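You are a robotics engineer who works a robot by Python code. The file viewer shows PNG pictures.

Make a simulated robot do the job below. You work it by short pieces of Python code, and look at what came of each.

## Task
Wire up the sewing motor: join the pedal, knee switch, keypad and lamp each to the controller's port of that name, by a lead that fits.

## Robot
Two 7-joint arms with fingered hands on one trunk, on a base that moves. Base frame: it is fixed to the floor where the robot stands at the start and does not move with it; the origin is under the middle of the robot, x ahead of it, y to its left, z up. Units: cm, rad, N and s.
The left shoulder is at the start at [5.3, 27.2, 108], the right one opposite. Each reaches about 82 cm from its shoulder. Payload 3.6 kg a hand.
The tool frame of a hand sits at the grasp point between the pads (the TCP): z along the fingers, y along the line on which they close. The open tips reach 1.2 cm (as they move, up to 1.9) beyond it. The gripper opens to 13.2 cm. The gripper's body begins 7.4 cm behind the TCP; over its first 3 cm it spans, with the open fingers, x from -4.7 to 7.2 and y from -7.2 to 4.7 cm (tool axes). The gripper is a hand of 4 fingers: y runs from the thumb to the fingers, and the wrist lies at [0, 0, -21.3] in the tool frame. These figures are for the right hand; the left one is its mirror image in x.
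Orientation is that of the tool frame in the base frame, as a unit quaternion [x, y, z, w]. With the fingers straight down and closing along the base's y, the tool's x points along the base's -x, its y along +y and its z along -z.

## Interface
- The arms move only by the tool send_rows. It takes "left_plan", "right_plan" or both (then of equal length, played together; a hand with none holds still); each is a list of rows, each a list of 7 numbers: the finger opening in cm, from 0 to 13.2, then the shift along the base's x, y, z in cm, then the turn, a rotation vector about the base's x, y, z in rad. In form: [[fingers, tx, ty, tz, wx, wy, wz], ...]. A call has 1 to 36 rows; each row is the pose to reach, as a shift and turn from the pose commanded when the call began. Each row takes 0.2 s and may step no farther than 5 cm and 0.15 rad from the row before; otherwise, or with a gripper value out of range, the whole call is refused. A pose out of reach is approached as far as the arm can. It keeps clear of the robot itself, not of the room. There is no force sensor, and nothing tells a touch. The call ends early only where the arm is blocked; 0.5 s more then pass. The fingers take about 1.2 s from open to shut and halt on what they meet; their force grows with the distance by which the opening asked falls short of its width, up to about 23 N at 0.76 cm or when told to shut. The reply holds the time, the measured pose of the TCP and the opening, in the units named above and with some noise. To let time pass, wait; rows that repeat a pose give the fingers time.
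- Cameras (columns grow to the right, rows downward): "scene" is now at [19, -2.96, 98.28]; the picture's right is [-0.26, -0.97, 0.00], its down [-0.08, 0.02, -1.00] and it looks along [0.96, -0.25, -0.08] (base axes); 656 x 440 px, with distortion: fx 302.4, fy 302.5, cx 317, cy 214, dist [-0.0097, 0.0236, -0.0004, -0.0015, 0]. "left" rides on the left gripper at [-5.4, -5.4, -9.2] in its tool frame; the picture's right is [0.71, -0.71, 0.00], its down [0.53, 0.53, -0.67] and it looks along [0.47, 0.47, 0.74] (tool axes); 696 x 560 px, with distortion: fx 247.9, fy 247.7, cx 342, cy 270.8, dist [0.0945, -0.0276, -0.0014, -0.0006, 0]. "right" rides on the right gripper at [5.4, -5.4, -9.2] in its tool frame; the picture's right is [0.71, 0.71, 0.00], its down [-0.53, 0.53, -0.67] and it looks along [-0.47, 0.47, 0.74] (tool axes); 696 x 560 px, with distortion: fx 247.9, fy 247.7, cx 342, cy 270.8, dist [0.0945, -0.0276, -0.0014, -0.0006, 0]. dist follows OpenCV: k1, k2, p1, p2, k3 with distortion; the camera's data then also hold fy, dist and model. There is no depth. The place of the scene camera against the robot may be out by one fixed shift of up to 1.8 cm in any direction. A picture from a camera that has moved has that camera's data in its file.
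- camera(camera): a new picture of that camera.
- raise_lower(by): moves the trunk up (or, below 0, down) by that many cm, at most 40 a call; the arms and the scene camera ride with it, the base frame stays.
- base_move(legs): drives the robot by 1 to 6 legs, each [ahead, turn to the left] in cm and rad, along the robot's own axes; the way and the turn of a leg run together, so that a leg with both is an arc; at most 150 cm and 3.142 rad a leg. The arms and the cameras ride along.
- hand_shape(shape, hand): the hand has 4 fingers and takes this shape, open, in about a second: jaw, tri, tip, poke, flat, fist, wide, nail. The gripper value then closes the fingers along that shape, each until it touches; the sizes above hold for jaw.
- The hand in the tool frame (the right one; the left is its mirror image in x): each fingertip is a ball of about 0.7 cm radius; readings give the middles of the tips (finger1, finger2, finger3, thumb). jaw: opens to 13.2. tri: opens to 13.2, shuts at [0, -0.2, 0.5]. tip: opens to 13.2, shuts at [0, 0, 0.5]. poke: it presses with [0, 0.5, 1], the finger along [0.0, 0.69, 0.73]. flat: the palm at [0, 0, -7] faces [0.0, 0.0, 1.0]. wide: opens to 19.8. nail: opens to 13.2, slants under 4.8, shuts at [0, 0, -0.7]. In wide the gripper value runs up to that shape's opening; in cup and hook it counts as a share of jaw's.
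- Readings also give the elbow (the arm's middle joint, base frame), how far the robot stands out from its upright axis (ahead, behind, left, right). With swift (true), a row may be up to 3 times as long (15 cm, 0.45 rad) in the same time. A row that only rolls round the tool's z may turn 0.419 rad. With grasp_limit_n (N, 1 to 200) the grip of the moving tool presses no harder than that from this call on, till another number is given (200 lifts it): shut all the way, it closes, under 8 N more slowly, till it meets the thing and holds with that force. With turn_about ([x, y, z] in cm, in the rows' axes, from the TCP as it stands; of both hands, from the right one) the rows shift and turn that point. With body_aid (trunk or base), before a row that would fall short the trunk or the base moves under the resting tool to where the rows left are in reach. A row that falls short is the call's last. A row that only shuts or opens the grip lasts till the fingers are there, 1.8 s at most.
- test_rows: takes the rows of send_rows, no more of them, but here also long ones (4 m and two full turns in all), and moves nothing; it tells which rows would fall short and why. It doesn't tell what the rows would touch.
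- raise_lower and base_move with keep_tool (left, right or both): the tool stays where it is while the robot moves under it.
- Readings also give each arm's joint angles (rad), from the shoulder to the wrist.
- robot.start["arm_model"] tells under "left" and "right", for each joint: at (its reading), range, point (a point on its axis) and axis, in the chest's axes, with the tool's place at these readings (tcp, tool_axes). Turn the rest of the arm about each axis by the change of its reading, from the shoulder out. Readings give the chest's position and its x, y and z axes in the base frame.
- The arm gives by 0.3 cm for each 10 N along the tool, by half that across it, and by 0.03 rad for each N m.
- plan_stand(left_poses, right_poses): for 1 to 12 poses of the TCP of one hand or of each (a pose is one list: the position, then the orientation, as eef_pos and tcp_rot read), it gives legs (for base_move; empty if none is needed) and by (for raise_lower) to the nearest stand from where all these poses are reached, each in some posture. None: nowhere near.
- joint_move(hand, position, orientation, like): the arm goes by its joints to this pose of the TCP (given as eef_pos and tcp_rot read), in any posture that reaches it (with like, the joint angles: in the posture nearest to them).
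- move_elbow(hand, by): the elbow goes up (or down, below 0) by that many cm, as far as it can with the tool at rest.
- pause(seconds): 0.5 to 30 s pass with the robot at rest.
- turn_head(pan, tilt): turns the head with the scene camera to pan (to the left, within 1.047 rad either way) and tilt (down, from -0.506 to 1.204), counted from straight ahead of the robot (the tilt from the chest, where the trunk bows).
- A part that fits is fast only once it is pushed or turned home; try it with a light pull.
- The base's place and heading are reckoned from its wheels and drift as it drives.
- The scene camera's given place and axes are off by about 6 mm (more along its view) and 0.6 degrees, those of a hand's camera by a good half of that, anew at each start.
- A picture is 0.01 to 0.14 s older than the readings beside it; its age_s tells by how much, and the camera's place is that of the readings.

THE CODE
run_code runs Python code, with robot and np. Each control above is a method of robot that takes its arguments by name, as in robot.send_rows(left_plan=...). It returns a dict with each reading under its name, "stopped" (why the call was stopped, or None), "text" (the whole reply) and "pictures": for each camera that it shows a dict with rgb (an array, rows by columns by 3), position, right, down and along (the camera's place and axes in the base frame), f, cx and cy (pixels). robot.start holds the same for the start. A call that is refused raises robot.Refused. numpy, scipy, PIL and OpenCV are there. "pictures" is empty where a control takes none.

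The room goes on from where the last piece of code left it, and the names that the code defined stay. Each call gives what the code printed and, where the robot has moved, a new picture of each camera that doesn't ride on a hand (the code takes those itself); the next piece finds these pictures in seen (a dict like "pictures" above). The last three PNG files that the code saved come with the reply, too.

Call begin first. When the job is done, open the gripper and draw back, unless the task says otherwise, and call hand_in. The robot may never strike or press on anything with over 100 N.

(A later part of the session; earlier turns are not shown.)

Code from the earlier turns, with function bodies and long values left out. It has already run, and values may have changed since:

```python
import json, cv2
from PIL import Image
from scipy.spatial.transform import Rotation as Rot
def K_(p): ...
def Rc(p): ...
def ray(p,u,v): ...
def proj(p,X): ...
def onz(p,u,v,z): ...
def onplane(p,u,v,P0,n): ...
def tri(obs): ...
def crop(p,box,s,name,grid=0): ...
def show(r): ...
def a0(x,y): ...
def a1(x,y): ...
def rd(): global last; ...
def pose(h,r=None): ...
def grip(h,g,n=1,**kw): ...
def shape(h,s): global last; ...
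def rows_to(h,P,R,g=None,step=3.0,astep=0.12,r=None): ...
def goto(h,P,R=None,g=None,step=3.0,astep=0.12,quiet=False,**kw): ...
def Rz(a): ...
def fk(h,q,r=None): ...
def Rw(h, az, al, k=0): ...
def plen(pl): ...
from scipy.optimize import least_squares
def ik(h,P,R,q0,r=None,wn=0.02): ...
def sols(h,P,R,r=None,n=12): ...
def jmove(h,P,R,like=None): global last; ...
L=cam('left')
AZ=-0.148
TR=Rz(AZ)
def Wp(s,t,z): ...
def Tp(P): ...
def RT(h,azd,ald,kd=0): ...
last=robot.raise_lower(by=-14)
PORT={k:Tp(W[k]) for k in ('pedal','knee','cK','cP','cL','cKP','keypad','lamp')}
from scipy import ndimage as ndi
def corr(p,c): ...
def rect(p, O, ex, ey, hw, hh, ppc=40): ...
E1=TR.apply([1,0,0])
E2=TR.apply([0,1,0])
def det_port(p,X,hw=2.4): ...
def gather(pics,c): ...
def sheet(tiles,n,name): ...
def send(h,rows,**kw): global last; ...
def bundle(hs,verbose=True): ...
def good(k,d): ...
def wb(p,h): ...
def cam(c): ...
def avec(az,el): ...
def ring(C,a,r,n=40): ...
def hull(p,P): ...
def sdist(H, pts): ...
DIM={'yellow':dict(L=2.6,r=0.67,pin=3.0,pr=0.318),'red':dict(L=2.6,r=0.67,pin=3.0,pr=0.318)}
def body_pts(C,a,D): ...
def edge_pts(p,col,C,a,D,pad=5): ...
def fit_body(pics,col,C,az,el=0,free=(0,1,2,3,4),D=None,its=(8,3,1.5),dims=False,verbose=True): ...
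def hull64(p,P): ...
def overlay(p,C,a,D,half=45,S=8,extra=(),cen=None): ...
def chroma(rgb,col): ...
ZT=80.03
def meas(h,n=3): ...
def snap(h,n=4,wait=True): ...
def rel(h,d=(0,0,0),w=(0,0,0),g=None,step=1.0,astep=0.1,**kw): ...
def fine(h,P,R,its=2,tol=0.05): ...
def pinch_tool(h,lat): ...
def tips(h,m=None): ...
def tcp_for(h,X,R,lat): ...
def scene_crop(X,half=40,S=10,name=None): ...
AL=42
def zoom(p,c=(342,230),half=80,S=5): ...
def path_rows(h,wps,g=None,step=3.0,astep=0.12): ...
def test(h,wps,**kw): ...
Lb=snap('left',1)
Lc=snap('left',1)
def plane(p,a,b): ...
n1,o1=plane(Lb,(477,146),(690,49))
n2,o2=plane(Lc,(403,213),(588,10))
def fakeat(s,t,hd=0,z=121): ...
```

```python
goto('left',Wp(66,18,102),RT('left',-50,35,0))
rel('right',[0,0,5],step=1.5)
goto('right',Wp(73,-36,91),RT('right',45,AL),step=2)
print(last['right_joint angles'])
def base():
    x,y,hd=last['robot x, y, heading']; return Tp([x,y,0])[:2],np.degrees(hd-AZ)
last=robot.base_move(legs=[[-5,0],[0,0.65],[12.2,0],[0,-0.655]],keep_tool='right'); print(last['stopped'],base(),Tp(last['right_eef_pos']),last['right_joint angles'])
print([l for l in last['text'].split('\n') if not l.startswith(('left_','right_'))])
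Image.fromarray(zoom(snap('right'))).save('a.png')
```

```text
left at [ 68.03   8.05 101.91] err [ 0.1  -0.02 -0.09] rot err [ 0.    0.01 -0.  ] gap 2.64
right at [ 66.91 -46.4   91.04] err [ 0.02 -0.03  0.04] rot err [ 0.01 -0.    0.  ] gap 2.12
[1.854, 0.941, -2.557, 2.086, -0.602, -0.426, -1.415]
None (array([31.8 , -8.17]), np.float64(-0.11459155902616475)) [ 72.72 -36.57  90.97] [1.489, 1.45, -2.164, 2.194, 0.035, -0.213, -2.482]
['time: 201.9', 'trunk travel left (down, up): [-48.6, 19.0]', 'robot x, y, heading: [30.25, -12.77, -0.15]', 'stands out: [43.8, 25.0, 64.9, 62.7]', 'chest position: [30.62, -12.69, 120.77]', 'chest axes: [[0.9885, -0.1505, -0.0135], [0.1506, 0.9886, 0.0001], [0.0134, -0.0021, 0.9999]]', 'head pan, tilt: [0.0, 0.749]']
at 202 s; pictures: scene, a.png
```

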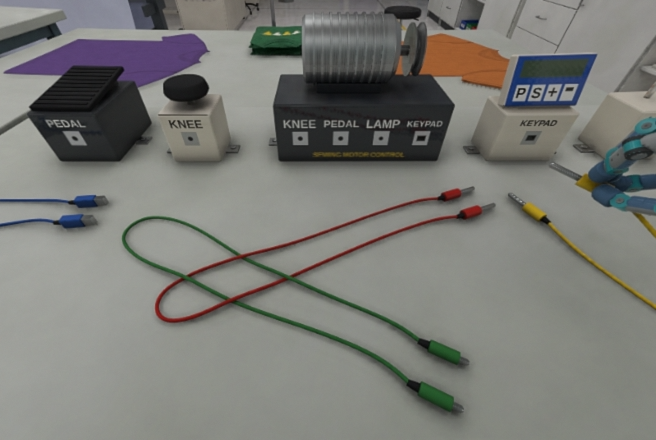

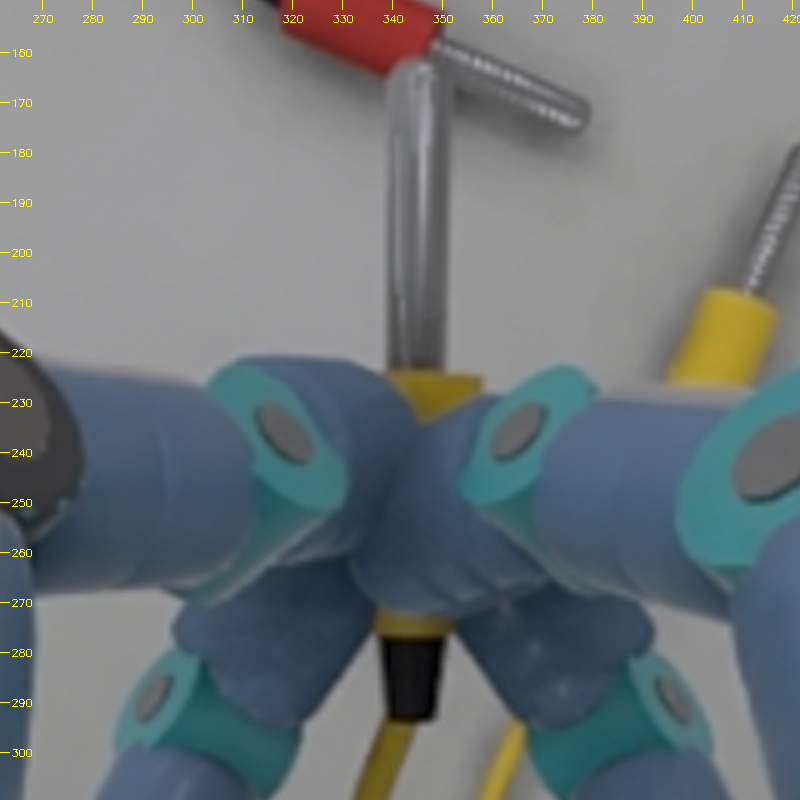

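```python
T0=np.zeros(3)
def Wp(s,t,z): return TR.apply([s,t,z])+T0
def Tp(P): return TR.inv().apply(np.array(P,float)-T0)
def Wv(s,t,z): return TR.apply([s,t,z])
for k in PORT: PORT[k][0]=92.01; PORT[k][2]=84.44
def register(pics,apply=True):
    global T0,TR,AZ,E1,E2
    for it in range(2):
        ob=[]
        for p in pics:
            for k in PORT:
                if k in USED: continue
                d,_=det_port(p,Wp(*PORT[k]))
                if d and good(k,d): ob.append((p,k,d['uv']))
        if len(ob)<2: print('too few ports',len(ob)); return
        c=np.mean([Wp(*PORT[k]) for _,k,_ in ob],0)*[1,1,0]
        def X(x,k): return Rz(x[2]).apply(Wp(*PORT[k])-c)+c+[x[0],x[1],0]
        f=lambda x: np.r_[np.concatenate([proj(p,X(x,k))-uv for p,k,uv in ob]),x[2]/0.02]
        s=least_squares(f,np.zeros(3),loss='soft_l1'); x=s.x
        print('register',len(ob),'ports',sorted(set(k for _,k,_ in ob)),'shift',np.round(TR.inv().apply([x[0],x[1],0])[:2],3).tolist(),'turn',round(x[2],4),'rms',round(s.fun.std(),2))
        if not apply: return
        T0=Rz(x[2]).apply(T0-c)+c+[x[0],x[1],0]; AZ+=x[2]; TR=Rz(AZ); E1=TR.apply([1,0,0]);E2=TR.apply([0,1,0])
USED=set()
def go(h,wps,**kw):
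    k2={k:kw.pop(k) for k in('g','step','astep') if k in kw}
    rows=path_rows(h,wps,**k2); assert len(rows)<=36,len(rows)
    send(h,rows,**kw); p,R=pose(h)
    print(h,'at',Tp(p),'err',round(np.linalg.norm(p-wps[-1][0]),2),round((R*wps[-1][1].inv()).magnitude(),3),'q',last[h+'_joint angles'])
rd()
wps=[(Wp(76,-20,91),RT('right',22,AL)),(Wp(79,-8,90),RT('right',5,AL))]
test('right',wps+[(Wp(83,-5.5,87),RT('right',0,AL)),(Wp(90.8,-5.5,85.6),RT('right',0,AL))])
go('right',wps,step=2)
pa=snap('right')
go('right',[(Wp(82,-5.5,87),RT('right',0,AL))],step=1.5)
pb=snap('right')
register([pa,pb])
sheet([pa['rgb'],pb['rgb']],2,'a.png')
```

```text
16 rows: every row is in reach
right fingertips at the last pose, as now bent (base frame): [[88.8, -18.9, 85.9], [88.3, -19.7, 84.6], [88.6, -17.8, 84.7], [89.5, -18.3, 86.0]]
right at [78.89 -8.03 90.09] err 0.15 0.009 q [1.477, 0.337, -1.728, 1.777, 0.618, -1.332, -1.984]
right at [82.14 -5.31 86.98] err 0.24 0.011 q [1.426, 0.19, -1.721, 1.482, 0.639, -1.276, -2.004]
register 9 ports ['cK', 'cKP', 'cL', 'cP', 'knee'] shift [0.002, -0.458] turn -0.0022 rms 0.95
register 9 ports ['cK', 'cKP', 'cL', 'cP', 'knee'] shift [0.0, 0.001] turn -0.0 rms 0.96
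at 209 s; pictures: scene, a.png
```

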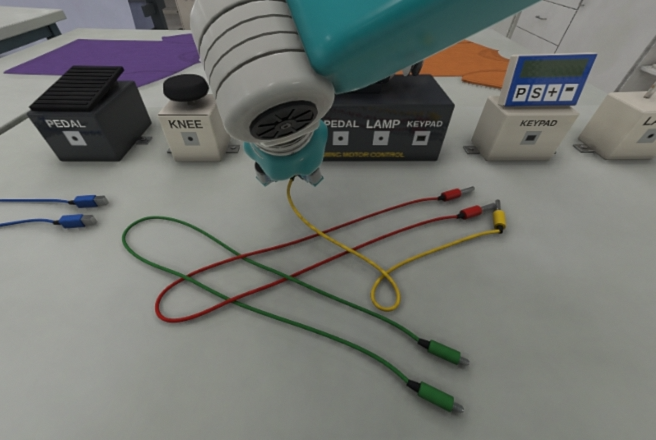

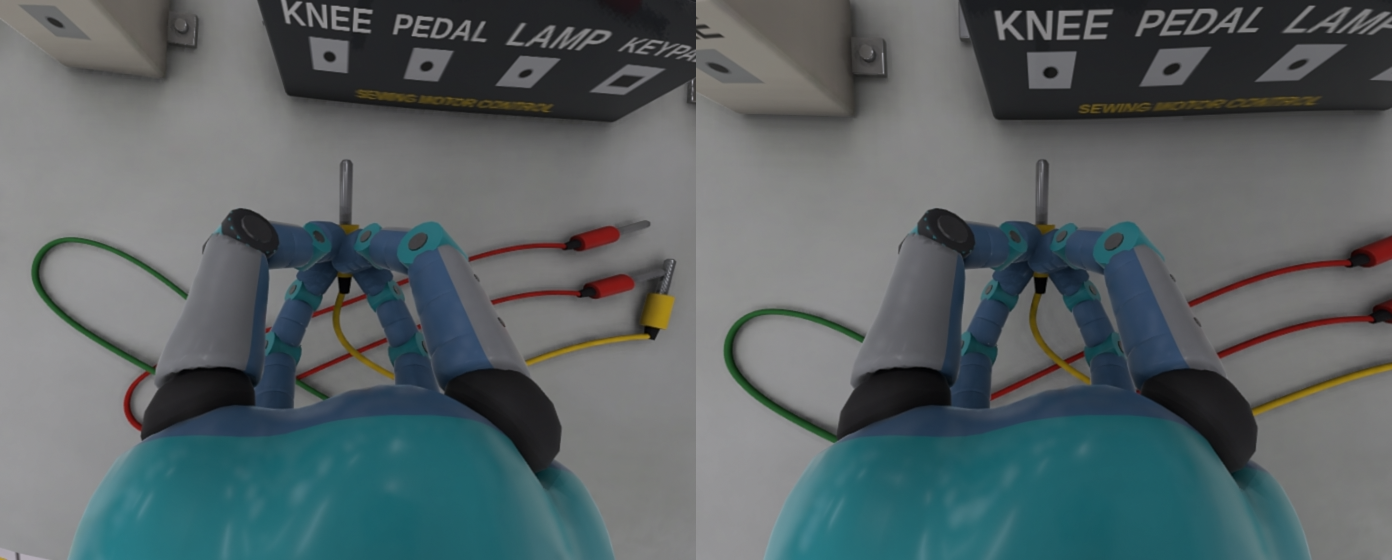

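```python
print(last['left_joint angles'],Tp(last['left_eef_pos']))
wps=[(Wp(78,14,94),RT('left',-65,45)),(Wp(84,6.5,87),RT('left',-70,50))]
test('left',wps)
go('left',wps,step=2)
po=snap('left'); ph=snap('right',wait=False)
sheet([po['rgb'],ph['rgb']],2,'a.png')
print(Tp(po['position']),Tp(ph['position']))
```

```text
[1.656, 1.792, -1.93, 2.265, -1.346, 0.55, -1.066] [ 70.73  25.03 102.07]
10 rows: every row is in reach
left fingertips at the last pose, as now bent (base frame): [[85.7, -7.3, 87.6], [85.4, -5.6, 85.5], [82.7, -6.1, 85.5], [83.1, -7.8, 87.6]]
left at [84.01  6.65 86.77] err 0.27 0.004 q [1.045, 0.927, -1.447, 1.515, -0.981, 0.4, -1.801]
[82.93  9.09 99.27] [81.4  -4.96 98.56]
at 213 s; pictures: scene, a.png
```

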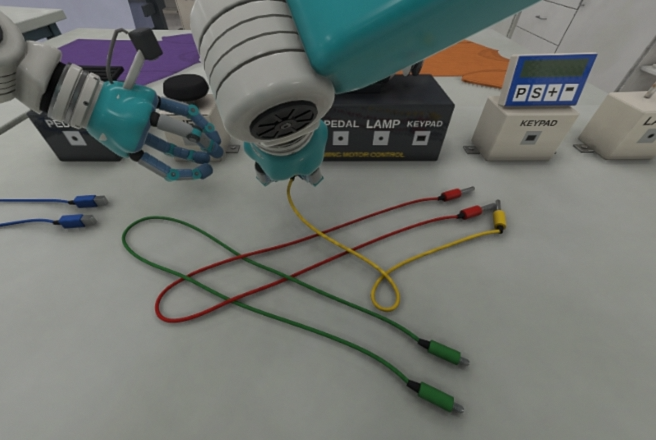

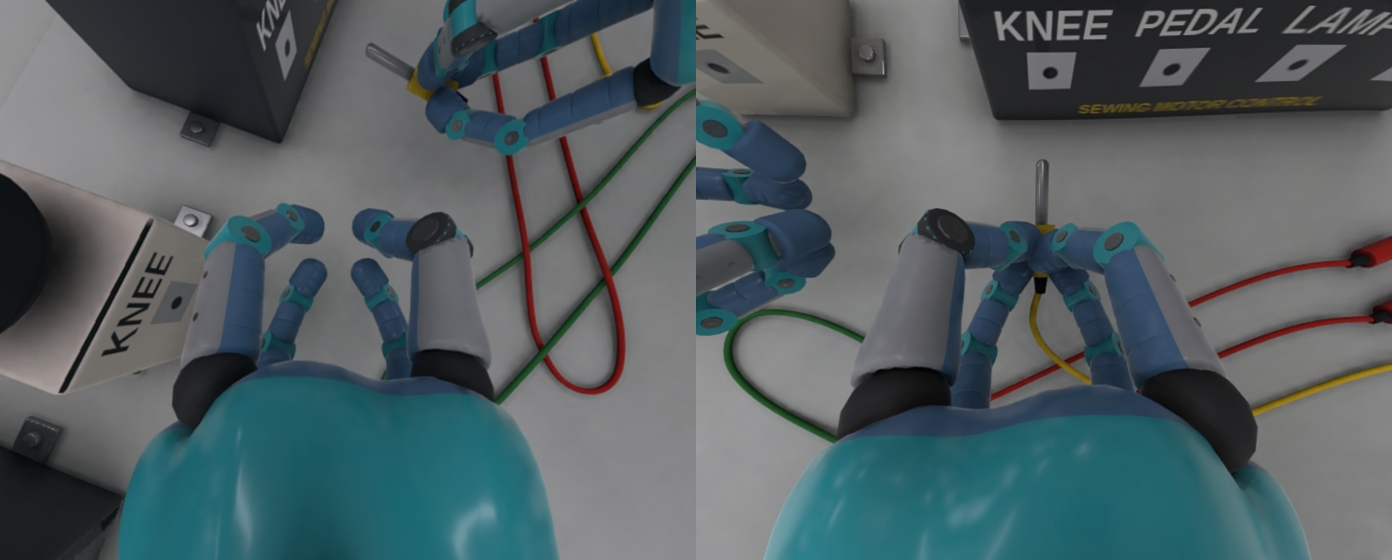

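```python
def pin_pts(F,a,D):
    tip=F+a*D['pin']; r=D['pr']
    if D.get('round',True):
        P=[ring(F,a,r,32)]+[ring(tip-a*r*(1-np.sin(t)),a,r*np.cos(t),32) for t in np.radians([0,20,40,60,80])]
        return np.vstack(P)
    return np.vstack([ring(F,a,r,32),ring(tip,a,r,32)])
def samples(H,sp=1.0):
    B=np.roll(H,-1,0);D=B-H;L=np.linalg.norm(D,axis=1);cum=np.r_[0,np.cumsum(L)];ss=np.arange(0,cum[-1],sp)
    i=np.searchsorted(cum,ss,side='right')-1; P=H[i]+D[i]*((ss-cum[i])/L[i])[:,None]; N=np.c_[D[i,1],-D[i,0]]/L[i,None]
    if ((P-H.mean(0))*N).sum(1).mean()<0: N=-N
    return P,N
def pin_edges(p,F,a,D,rad,smax=None):
    H=hull64(p,pin_pts(F,a,D)); P,N=samples(H)
    Hb=hull64(p,body_pts(F-a*D['L']/2,a,D))
    uF=proj(p,F);uT=proj(p,F+a*D['pin']);fr=(P-uF)@(uT-uF)/((uT-uF)@(uT-uF))
    k=(sdist(Hb,P)>2.0)&(fr>0.05)
    if smax is not None: k&=fr<smax
    P,N=P[k],N[k]
    g=p['rgb'].astype(np.float32); gray=cv2.GaussianBlur(np.sqrt(g.mean(2))*12,(0,0),0.6); blue=g[...,2]-g[...,0]
    ts=np.arange(-rad-.5,rad+.51,0.25); Q=P[:,None,:]+N[:,None,:]*ts[None,:,None]
    pr=ndi.map_coordinates(gray,[Q[...,1],Q[...,0]],order=3,mode='nearest'); bl=ndi.map_coordinates(blue,[Q[...,1],Q[...,0]],order=1,mode='nearest')
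    pr=ndi.uniform_filter1d(pr,3,axis=0)
    gr=np.abs(pr[:,4:]-pr[:,:-4]); tt=ts[2:-2]; sc=gr*np.exp(-0.5*(tt/(rad*0.9))**2)
    j=sc.argmax(1); ok=(gr[np.arange(len(j)),j]>3.0)&(j>0)&(j<len(tt)-1)&(np.abs(bl).max(1)<25)
    j=np.clip(j,1,len(tt)-2); I=np.arange(len(j)); y0,y1,y2=gr[I,j-1],gr[I,j],gr[I,j+1]; off=np.clip(0.5*(y0-y2)/np.minimum(y0-2*y1+y2,-1e-6),-1,1)*0.25
    return (P+N*(tt[j]+off)[:,None])[ok]
def fit_pin(pics,col,x,rads=(3,2,1.5,1.5),body=True,smax=None,prior=None):
    D=DIM[col]; x=np.array(x,float); x0=x.copy()
    for rad in rads:
        a=avec(*x[3:5]); E=[pin_edges(p,x[:3],a,D,rad,smax) for p in pics]
        Bd=[edge_pts(p,col,x[:3]-a*D['L']/2,a,D,rad)[::2] if body else [] for p in pics]
        def f(z):
            a=avec(*z[3:5]); PP=pin_pts(z[:3],a,D); BB=body_pts(z[:3]-a*D['L']/2,a,D); r=[]
            for p,e,b in zip(pics,E,Bd):
                if len(e): r.append(sdist(hull64(p,PP),e))
                if len(b): r.append(0.7*sdist(hull64(p,BB),b))
            return np.r_[np.concatenate(r),(z-x0)*np.array([.5,.5,.5,2,2])]
        s=least_squares(f,x,loss='cauchy',f_scale=0.5); x=s.x
    a=avec(*x[3:5]); print('pin: face',np.round(Tp(x[:3]),3).tolist(),'tip',np.round(Tp(x[:3]+a*D['pin']),3).tolist(),'az',round(np.degrees(x[3]-AZ),2),'el',round(np.degrees(x[4]),2),'med',round(np.median(np.abs(s.fun)),2),[len(e) for e in E],[len(b) for b in Bd])
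    global EDG; EDG=[np.vstack([e]+([b] if len(b) else [])) for e,b in zip(E,Bd)]
    return x
def ov(p,x,col,half=50,S=8,extra=(),edges=None,shift=1.5):
    D=DIM[col];a=avec(*x[3:5]); cen=x[:3]+a*shift
    im=overlay(p,x[:3]-a*D['L']/2,a,D,half,S,extra,cen=cen)
    if edges is not None:
        c=proj(p,cen);x0,y0=int(c[0])-half,int(c[1])-half
        for e in edges: cv2.circle(im,tuple(int(v) for v in (e-[x0,y0]+.5)*S-.5),1,(255,0,0),-1)
    return im
Xt,e=tri([(po,367,45),(ph,346.5,159.5)]); Xf,e2=tri([(po,414,77),(ph,346,226)]); print(Tp(Xt),e,Tp(Xf),e2)
d=Xt-Xf; d/=np.linalg.norm(d); x=np.r_[Xt-3*d,np.arctan2(d[1],d[0]),np.arcsin(d[2])]
x=fit_pin([po,ph],'yellow',x)
sheet([ov(p,x,'yellow',edges=e) for p,e in zip((po,ph),EDG)],2,'a.png')
```

```text
[86.59 -5.1  86.49] [array([-0.6, -0.6]), array([-0.1,  1. ])] [83.58 -5.08 85.61] [array([-1.1, -0.8]), array([-0.2,  1.5])]
pin: face [83.693, -5.028, 85.717] tip [86.627, -5.088, 86.34] az -1.18 el 11.99 med 0.25 [110, 127] [49, 39]
at 213 s; pictures: a.png
```

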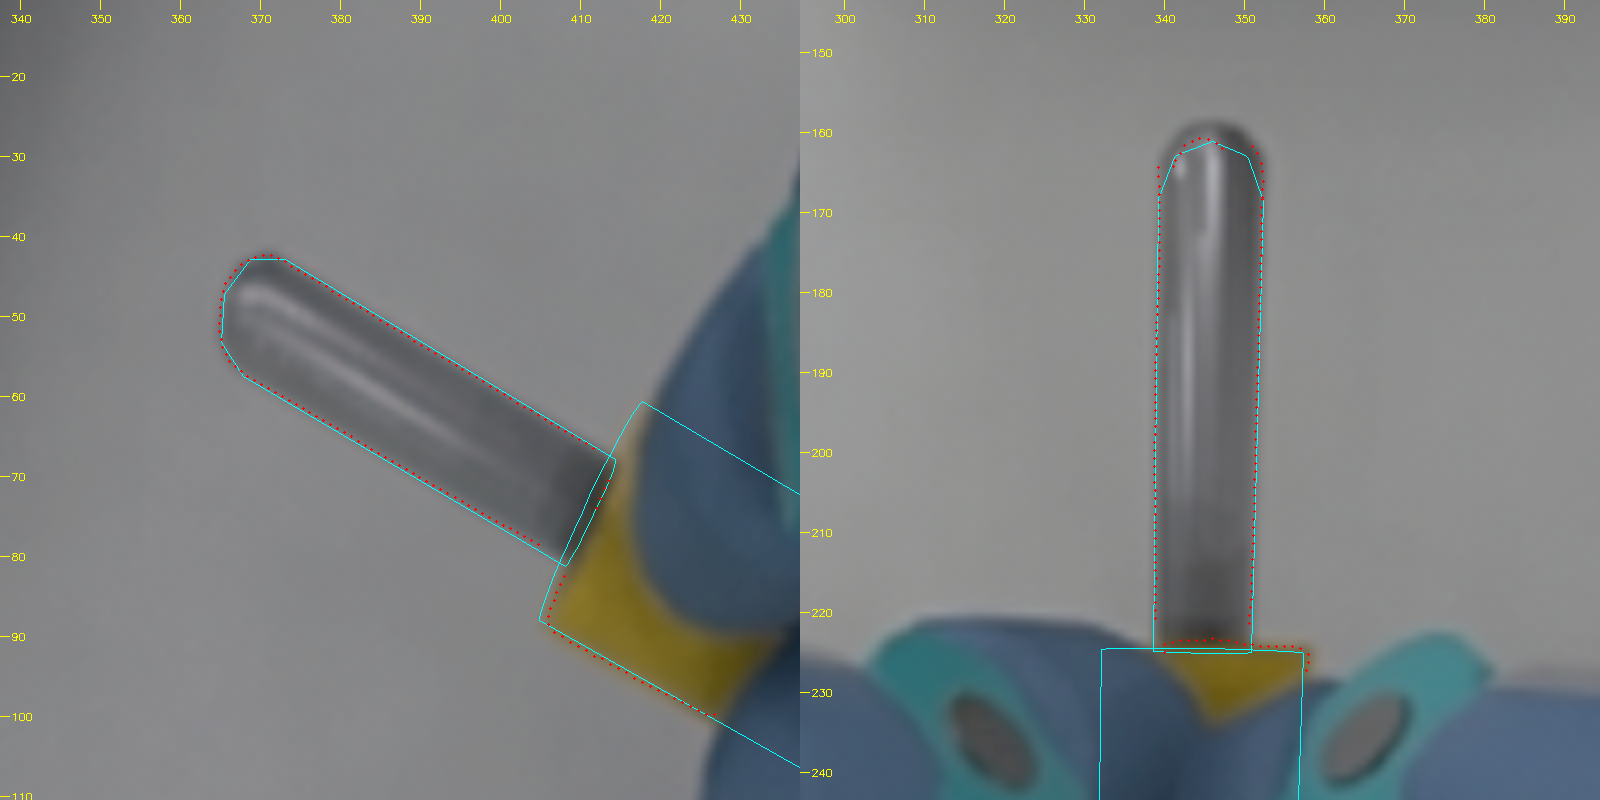

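```python
def anchor(p,k):
    # shift the camera so that the seen hole falls on the modelled one
    X=Wp(*PORT[k]); d,im=det_port(p,X)
    if d is None: print('  hole not found'); return p,None
    o,r=ray(p,*d['uv']); v=X-o; sh=v-r*(v@r); q=dict(p); q['position']=p['position']+sh
    print('  anchor',k,p.get('cam'),'shift',np.round(TR.inv().apply(sh),3).tolist(),'w,h',round(d['w'],2),round(d['h'],2)); return q,sh
def align_cmd(h,x,col,k,gap,dz=0,dt=0,el=0):
    D=DIM[col]; a=avec(*x[3:5]); tip=x[:3]+a*D['pin']; at=avec(AZ,np.radians(el))
    w=np.cross(a,at); w=w/np.linalg.norm(w)*np.arcsin(np.linalg.norm(w)); Rd=Rot.from_rotvec(w)
    tgt=Wp(PORT[k][0]-gap,PORT[k][1]+dt,PORT[k][2]+dz)
    p,R,_=meas(h,2); pn=tgt+Rd.apply(p-tip)
    xn=np.r_[tgt-at*D['pin'],AZ,np.radians(el)]
    return pn-p,w,xn
d,w,xn=align_cmd('right',x,'yellow','cK',2.0); print(TR.inv().apply(d),w)
rel('right',d,w,step=0.8,astep=0.05)
def look(h,o,col,k,x,anch=True,name='a.png',**kw):
    global po,ph
    po=snap(o); ph=snap(h,wait=False)
    if anch: po,_=anchor(po,k); ph,_=anchor(ph,k)
    x=fit_pin([po,ph],col,x,**kw); a=avec(*x[3:5]); tip=Tp(x[:3]+a*DIM[col]['pin'])
    print('  tip - port',np.round(tip-PORT[k],3).tolist())
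    X=Wp(*PORT[k]); sheet([ov(p,x,col,edges=e,extra=[X],half=66,S=6,shift=2.2) for p,e in zip((po,ph),EDG)],2,name)
    return x
x=look('right','left','yellow','cK',xn,rads=(5,3,2,1.5,1.5))
```

```text
[ 3.61 -0.55 -0.98] [0.03 0.21 0.02]
  anchor cK left shift [0.025, -0.085, 0.098] w,h 0.64 0.63
  anchor cK right shift [0.035, 0.014, 0.012] w,h 0.66 0.66
pin: face [87.118, -5.577, 84.547] tip [90.118, -5.573, 84.568] az 0.07 el 0.4 med 0.31 [86, 123] [44, 37]
  tip - port [-1.892, -0.024, 0.128]
at 216 s; pictures: scene, a.png
```

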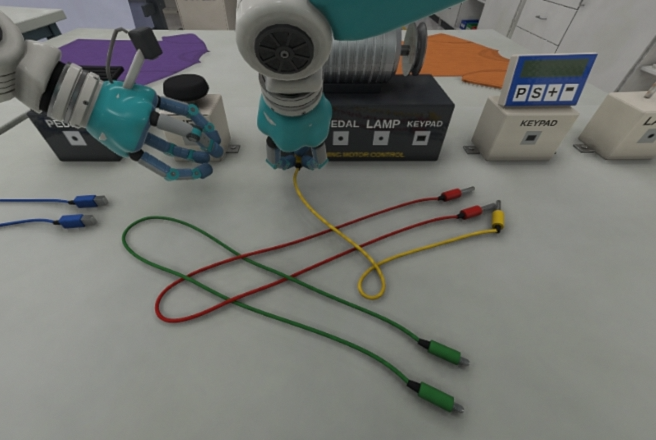

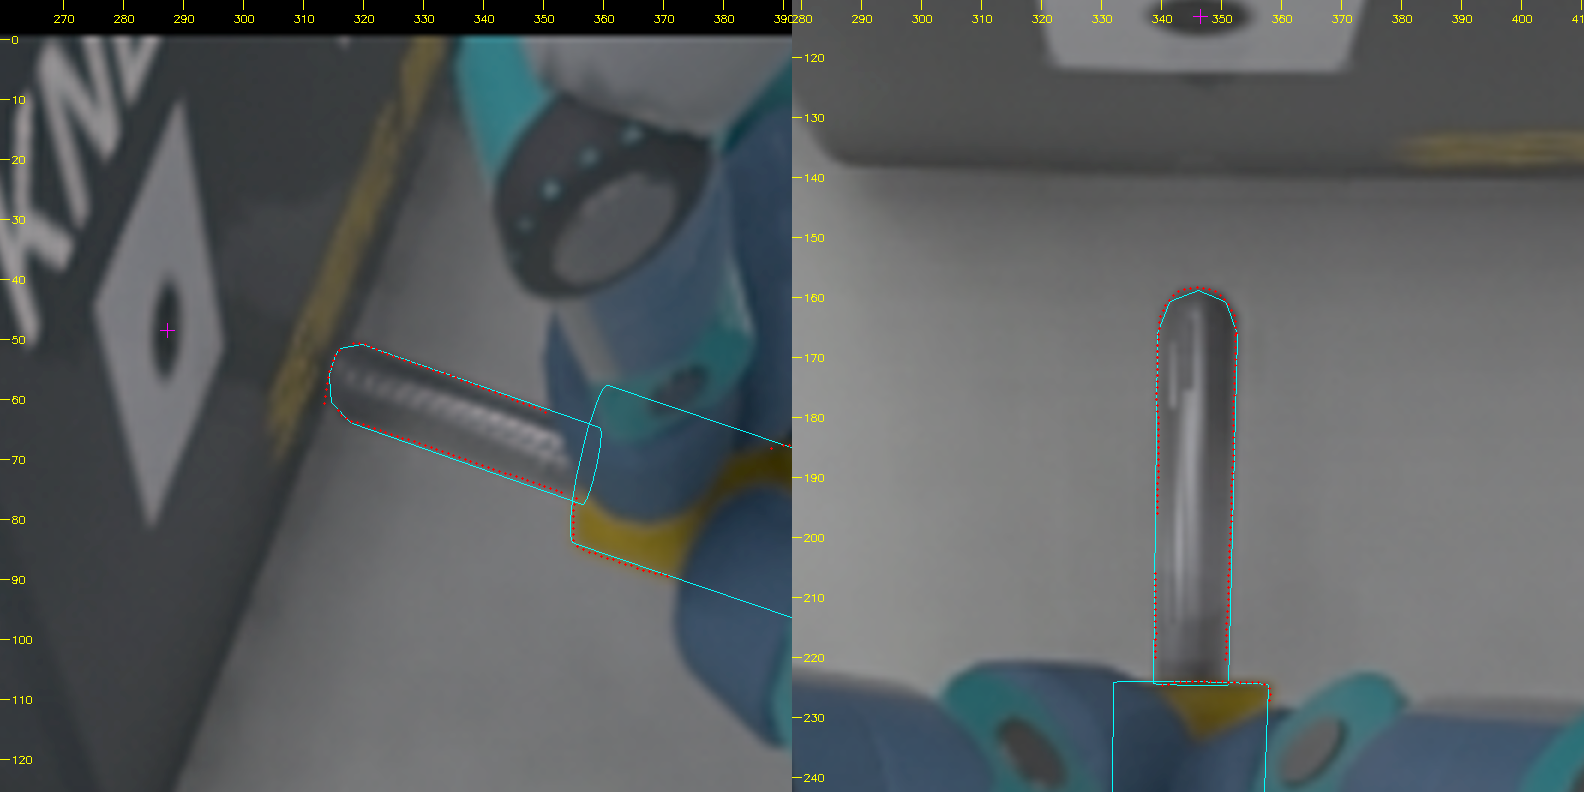

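```python
def step(h,x,ds,dt=0,dz=0,st=0.3):
    d=Wv(ds,dt,dz); rel(h,d,step=st); x=x.copy(); x[:3]+=d; return x
x=step('right',x,1.05,0.02,-0.13)
x=look('right','left','yellow','cK',x,rads=(3,2,1.5,1.5))
```

```text
anchor cK left shift [0.023, -0.092, 0.103] w,h 0.65 0.65
  anchor cK right shift [0.045, -0.074, 0.012] w,h 0.65 0.66
pin: face [88.11, -5.645, 84.508] tip [91.11, -5.671, 84.505] az -0.49 el -0.07 med 0.25 [63, 106] [41, 38]
  tip - port [-0.9, -0.122, 0.065]
at 218 s; pictures: scene, a.png
```

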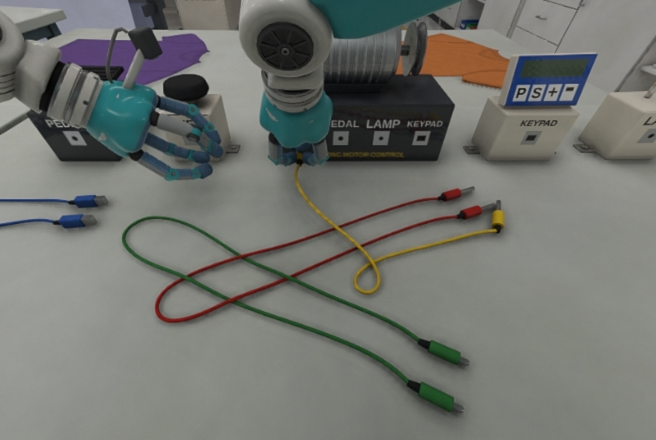

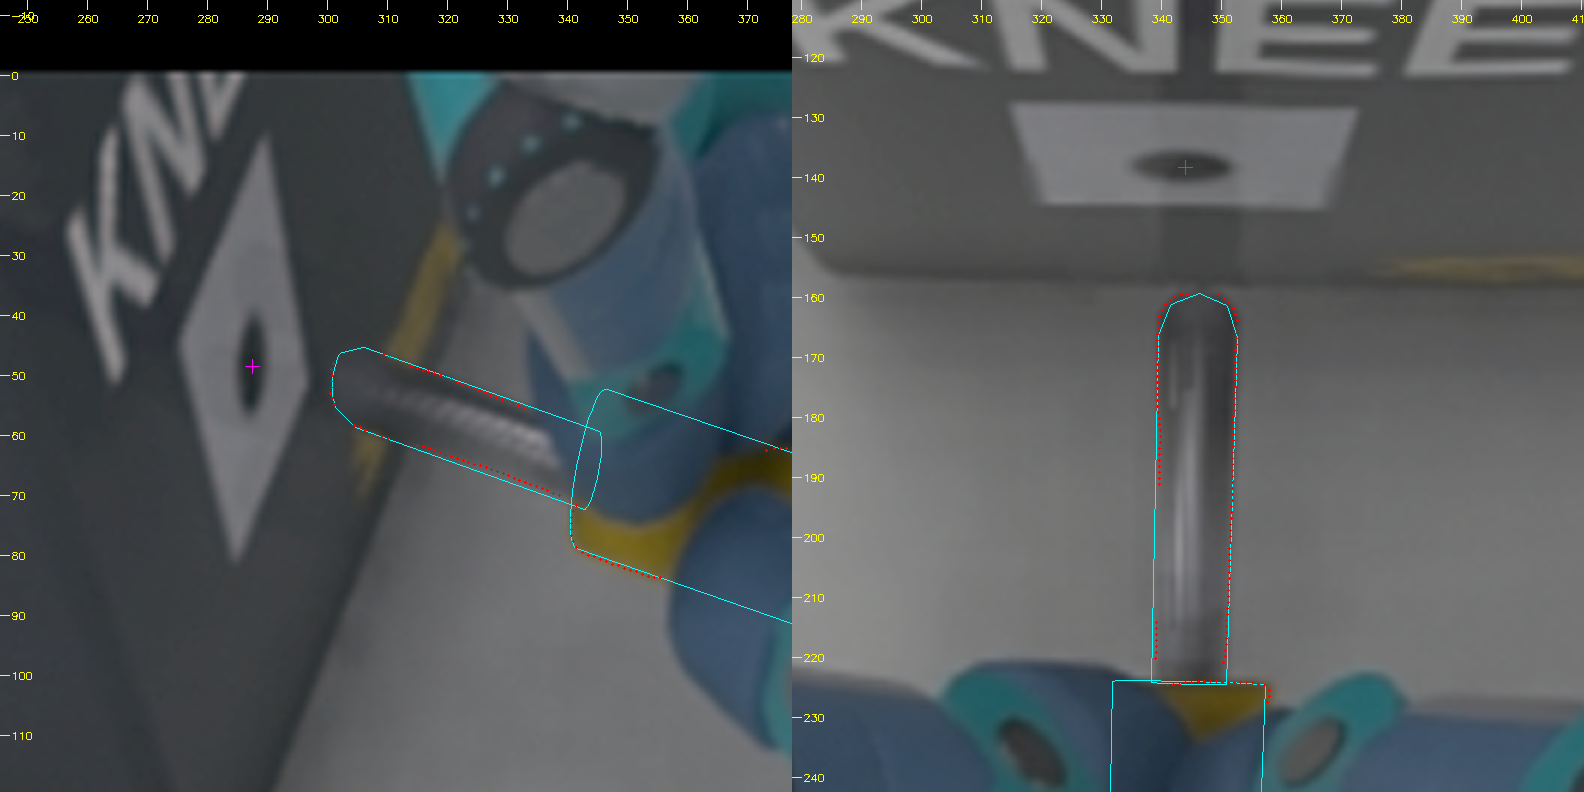

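```python
x=step('right',x,0.3,0.11,-0.06)
x=look('right','left','yellow','cK',x,rads=(3,2,1.5,1.5))
```

```text
anchor cK left shift [-0.001, -0.152, 0.147] w,h 0.65 0.65
  anchor cK right shift [0.044, -0.115, 0.012] w,h 0.65 0.73
pin: face [88.342, -5.516, 84.461] tip [91.342, -5.543, 84.456] az -0.52 el -0.1 med 0.33 [58, 96] [40, 38]
  tip - port [-0.668, 0.006, 0.016]
at 219 s; pictures: scene, a.png
```

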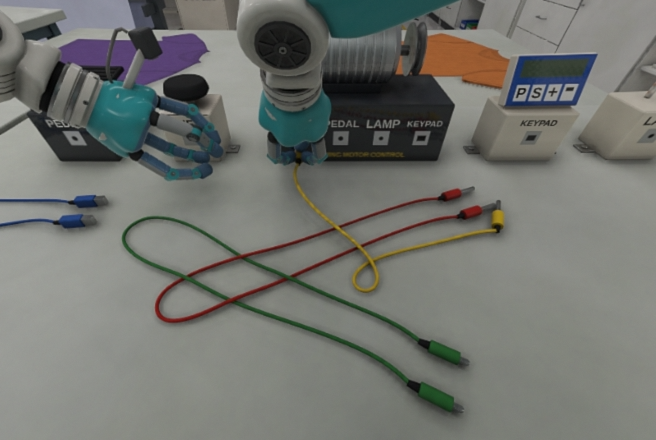

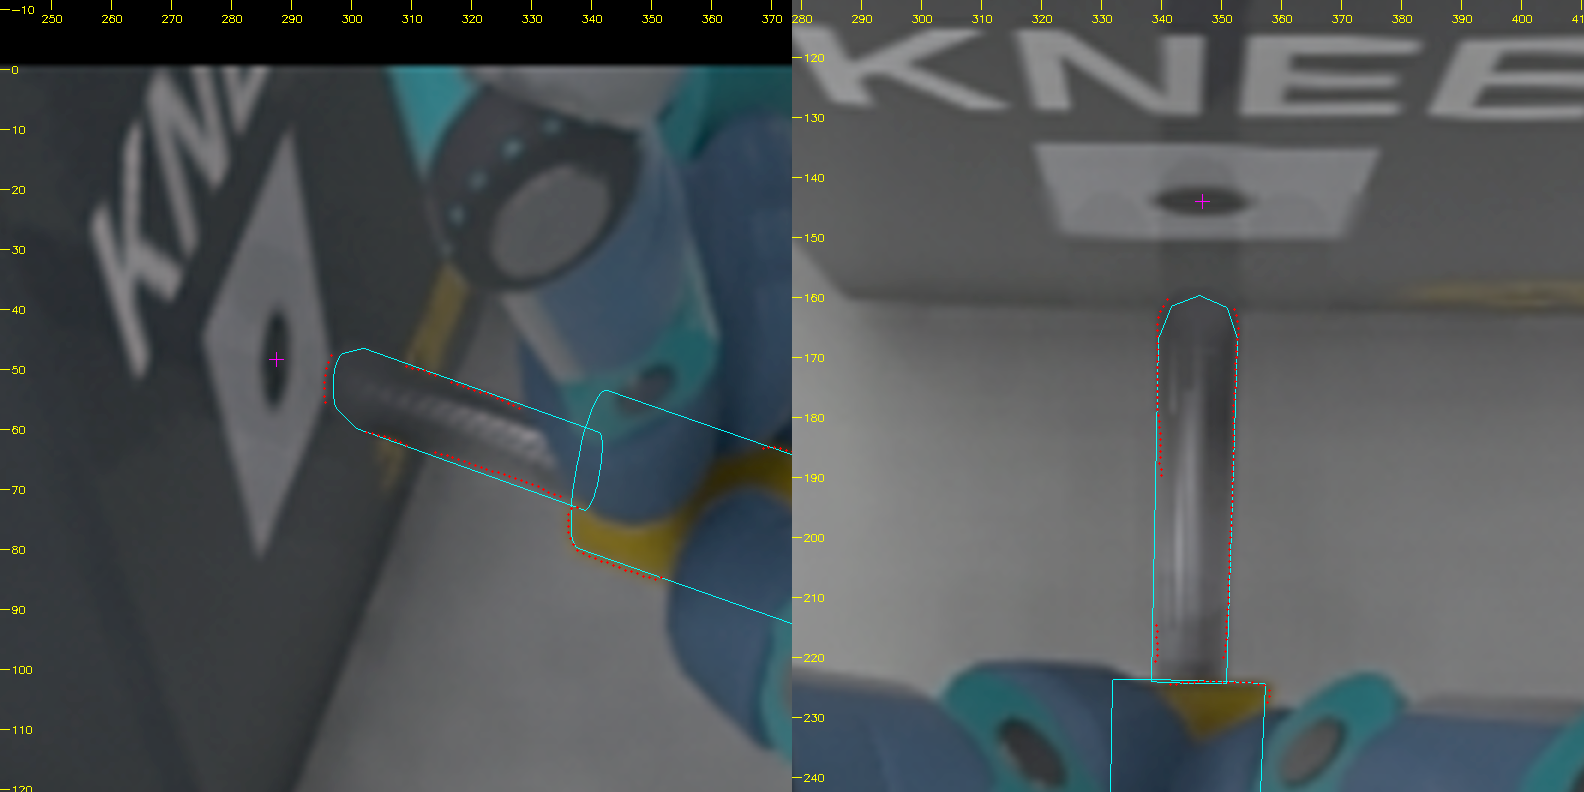

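```python
def peek(h,o,col,k,x,name='a.png'):
    global po,ph
    ph=snap(h,2); X=Wp(*PORT[k]); ims=[]
    if o: po=snap(o,2,wait=False); ims.append(zoom(po,proj(po,X-E1*2),66,6))
    ims.append(zoom(ph,(344,215),99,4)); sheet(ims,len(ims),name); return ims
m0=meas('right'); print(Tp(m0[0]))
x=step('right',x,1.3,0,0,st=0.2)
m=meas('right'); print(Tp(m[0])-Tp(m0[0]),m[2])
peek('right','left','yellow','cK',x);
```

```text
[86.95 -5.47 85.77]
[ 1.4   0.03 -0.05] [[ 0.03  0.06 -0.25]
 [-0.01  1.37  0.45]
 [-1.37  0.07  0.35]
 [ 0.   -0.86 -0.02]]
at 224 s; pictures: scene, a.png
```

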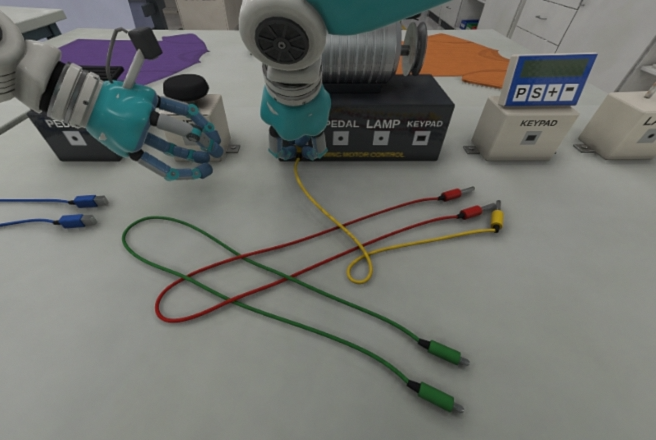

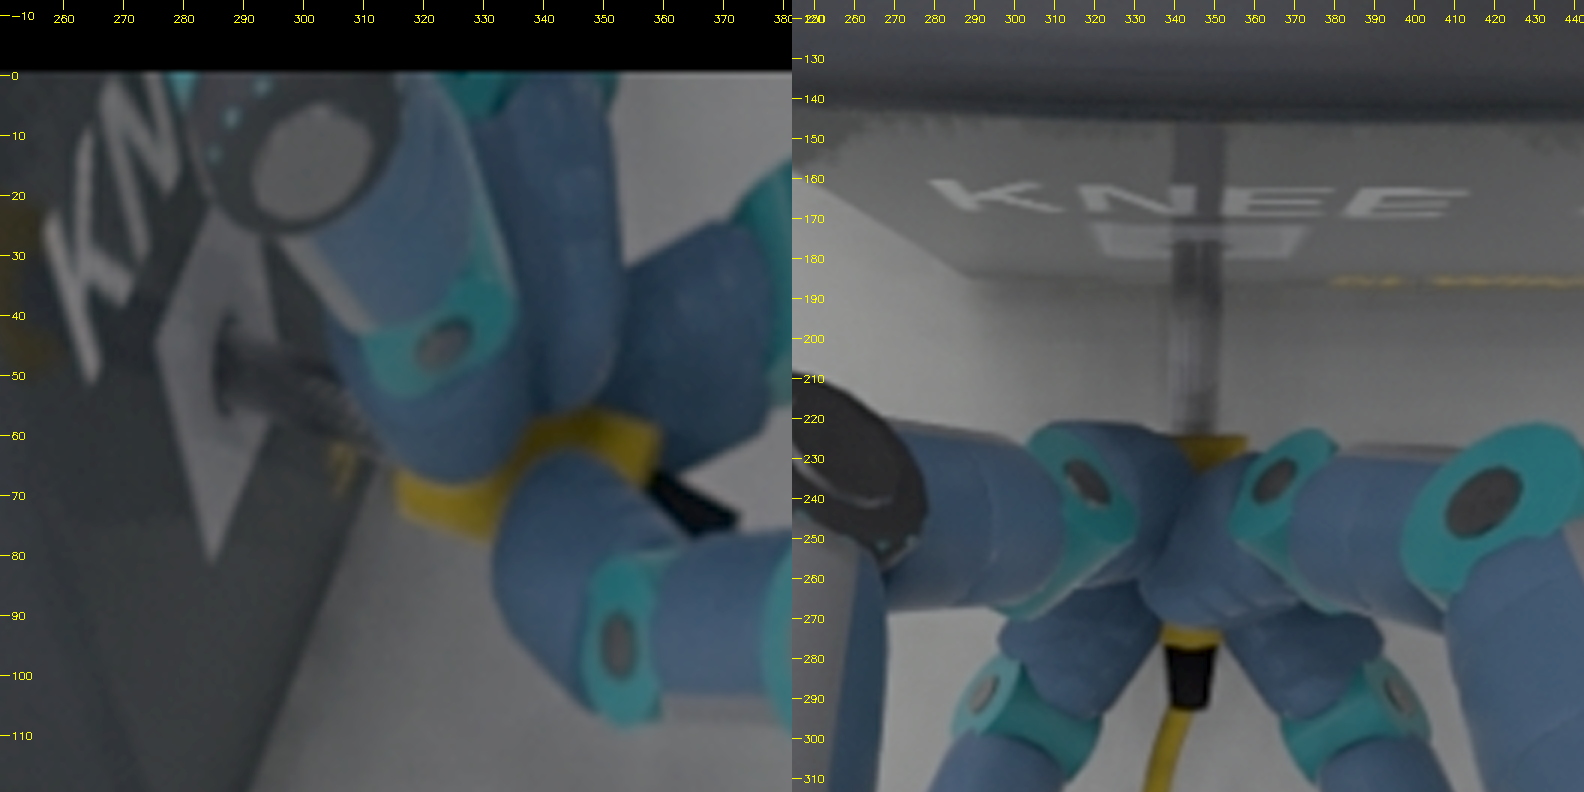

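```python
x=step('right',x,0.9,0,0,st=0.2)
m=meas('right'); print(Tp(m[0])-Tp(m0[0]),tips('right',m))
i1=peek('right','left','yellow','cK',x)
def pivot(h,deg,m=None):
    p,R,F=m or meas(h); c=R.apply((F[1]+F[2])/2)
    rel(h,(0,0,0),-E2*np.radians(deg),astep=0.03,turn_about=[float(v) for v in c])
def tilt(h,R=None):
    R=R or pose(h)[1]; return np.degrees(np.arccos(-R.apply([0,0,1])[2]))
pivot('right',14,m)
m=meas('right'); print(tilt('right',m[1]),tips('right',m))
i2=peek('right','left','yellow','cK',x); sheet(i1+i2,2,'a.png')
```

```text
[ 2.06  0.1  -0.12] [[88.86 -5.44 85.86]
 [88.4  -6.34 84.77]
 [88.37 -4.52 84.94]
 [89.51 -4.76 85.98]]
43.62718013911447 [[88.73 -5.44 86.01]
 [88.53 -6.33 84.84]
 [88.46 -4.51 85.01]
 [89.33 -4.76 86.28]]
at 232 s; pictures: scene, a.png
```

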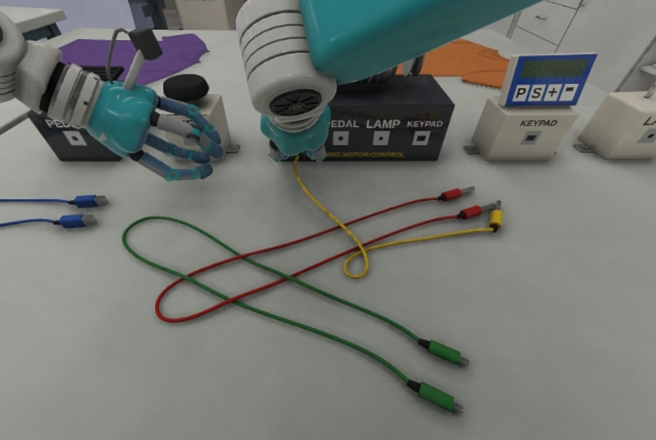

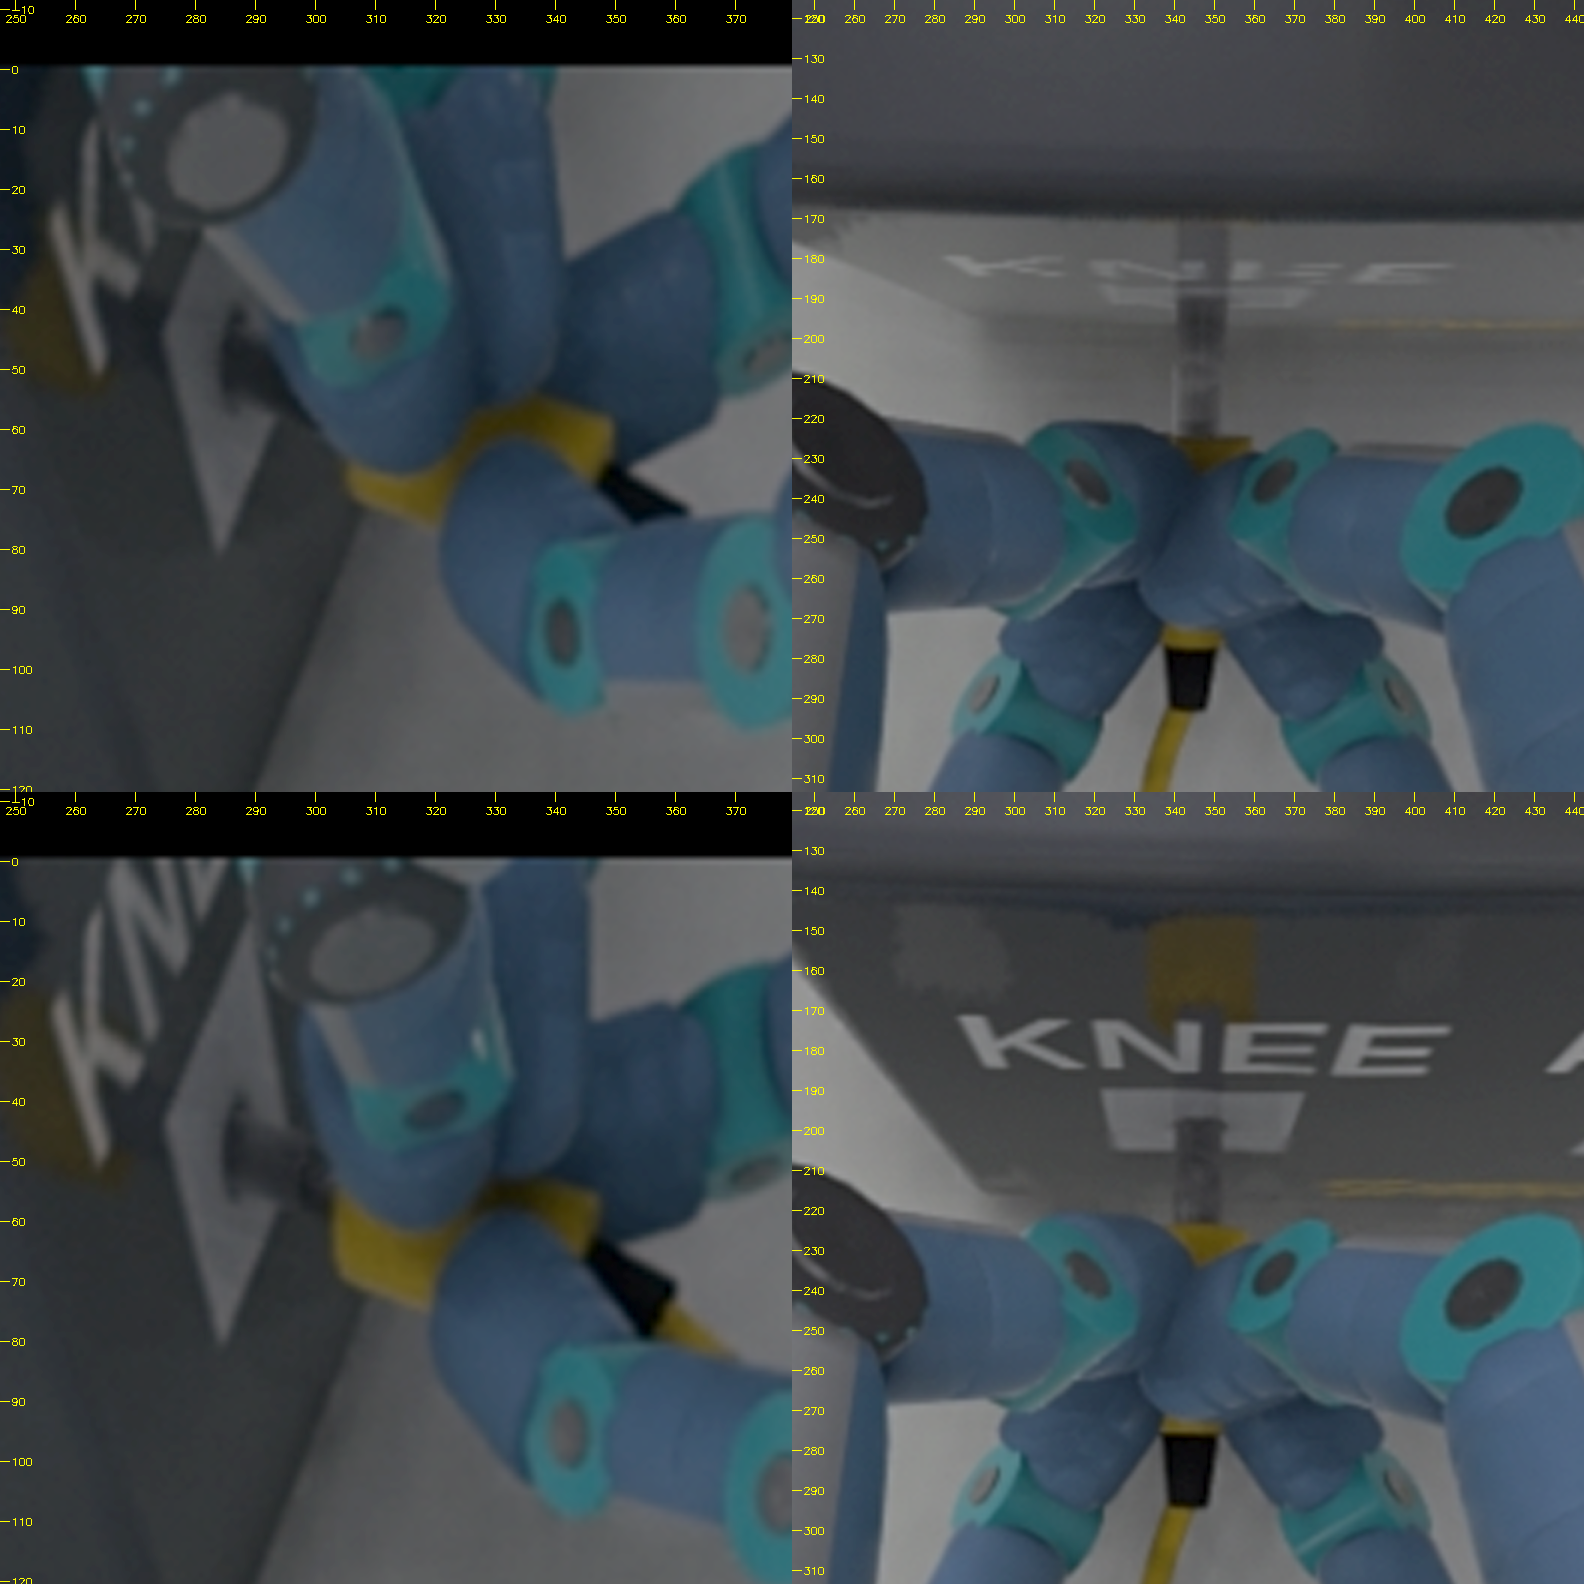

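```python
m0=meas('right'); ims=[]; tot=0
for ds in (0.9,0.4,0.3):
    x=step('right',x,ds,0,0,st=0.15); tot+=ds
    m=meas('right'); print(round(tot,2),Tp(m[0])-Tp(m0[0]),np.round((m[1]*m0[1].inv()).as_rotvec(),3).tolist(),m[2].ravel())
    ims+=peek('right','left','yellow','cK',x)
sheet([ims[i] for i in(0,2,4,1,3,5)],3,'a.png')
```

```text
0.9 [ 0.48 -0.05  0.05] [-0.001, 0.005, 0.002] [ 0.03  0.06 -0.25 -0.01  1.37  0.45 -1.24  0.02  0.31  0.   -0.86 -0.02]
1.3 [0.75 0.01 0.04] [-0.0, 0.004, 0.005] [ 0.03  0.06 -0.25 -0.01  1.37  0.45 -1.24  0.02  0.31  0.   -0.86 -0.02]
1.6 [ 1.26  0.06 -0.02] [-0.002, 0.005, 0.005] [ 0.03  0.06 -0.25 -0.03  1.55  0.45 -1.24  0.02  0.31 -0.03 -0.91 -0.04]
at 243 s; pictures: scene
```

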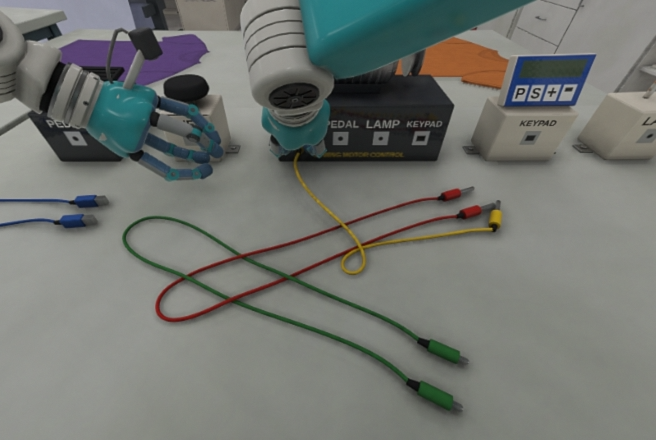

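```python
def sheet(tiles,n,name):
    tiles=list(tiles)
    while len(tiles)%n: tiles.append(np.zeros_like(tiles[0]))
    im=Image.fromarray(np.vstack([np.hstack(tiles[i:i+n]) for i in range(0,len(tiles),n)]))
    if max(im.size)>1950: f=1950/max(im.size); im=im.resize((int(im.width*f),int(im.height*f)),Image.LANCZOS)
    im.save(name)
sheet([ims[i] for i in(0,2,4,1,3,5)],3,'a.png')
```

```text
at 243 s; pictures: a.png
```

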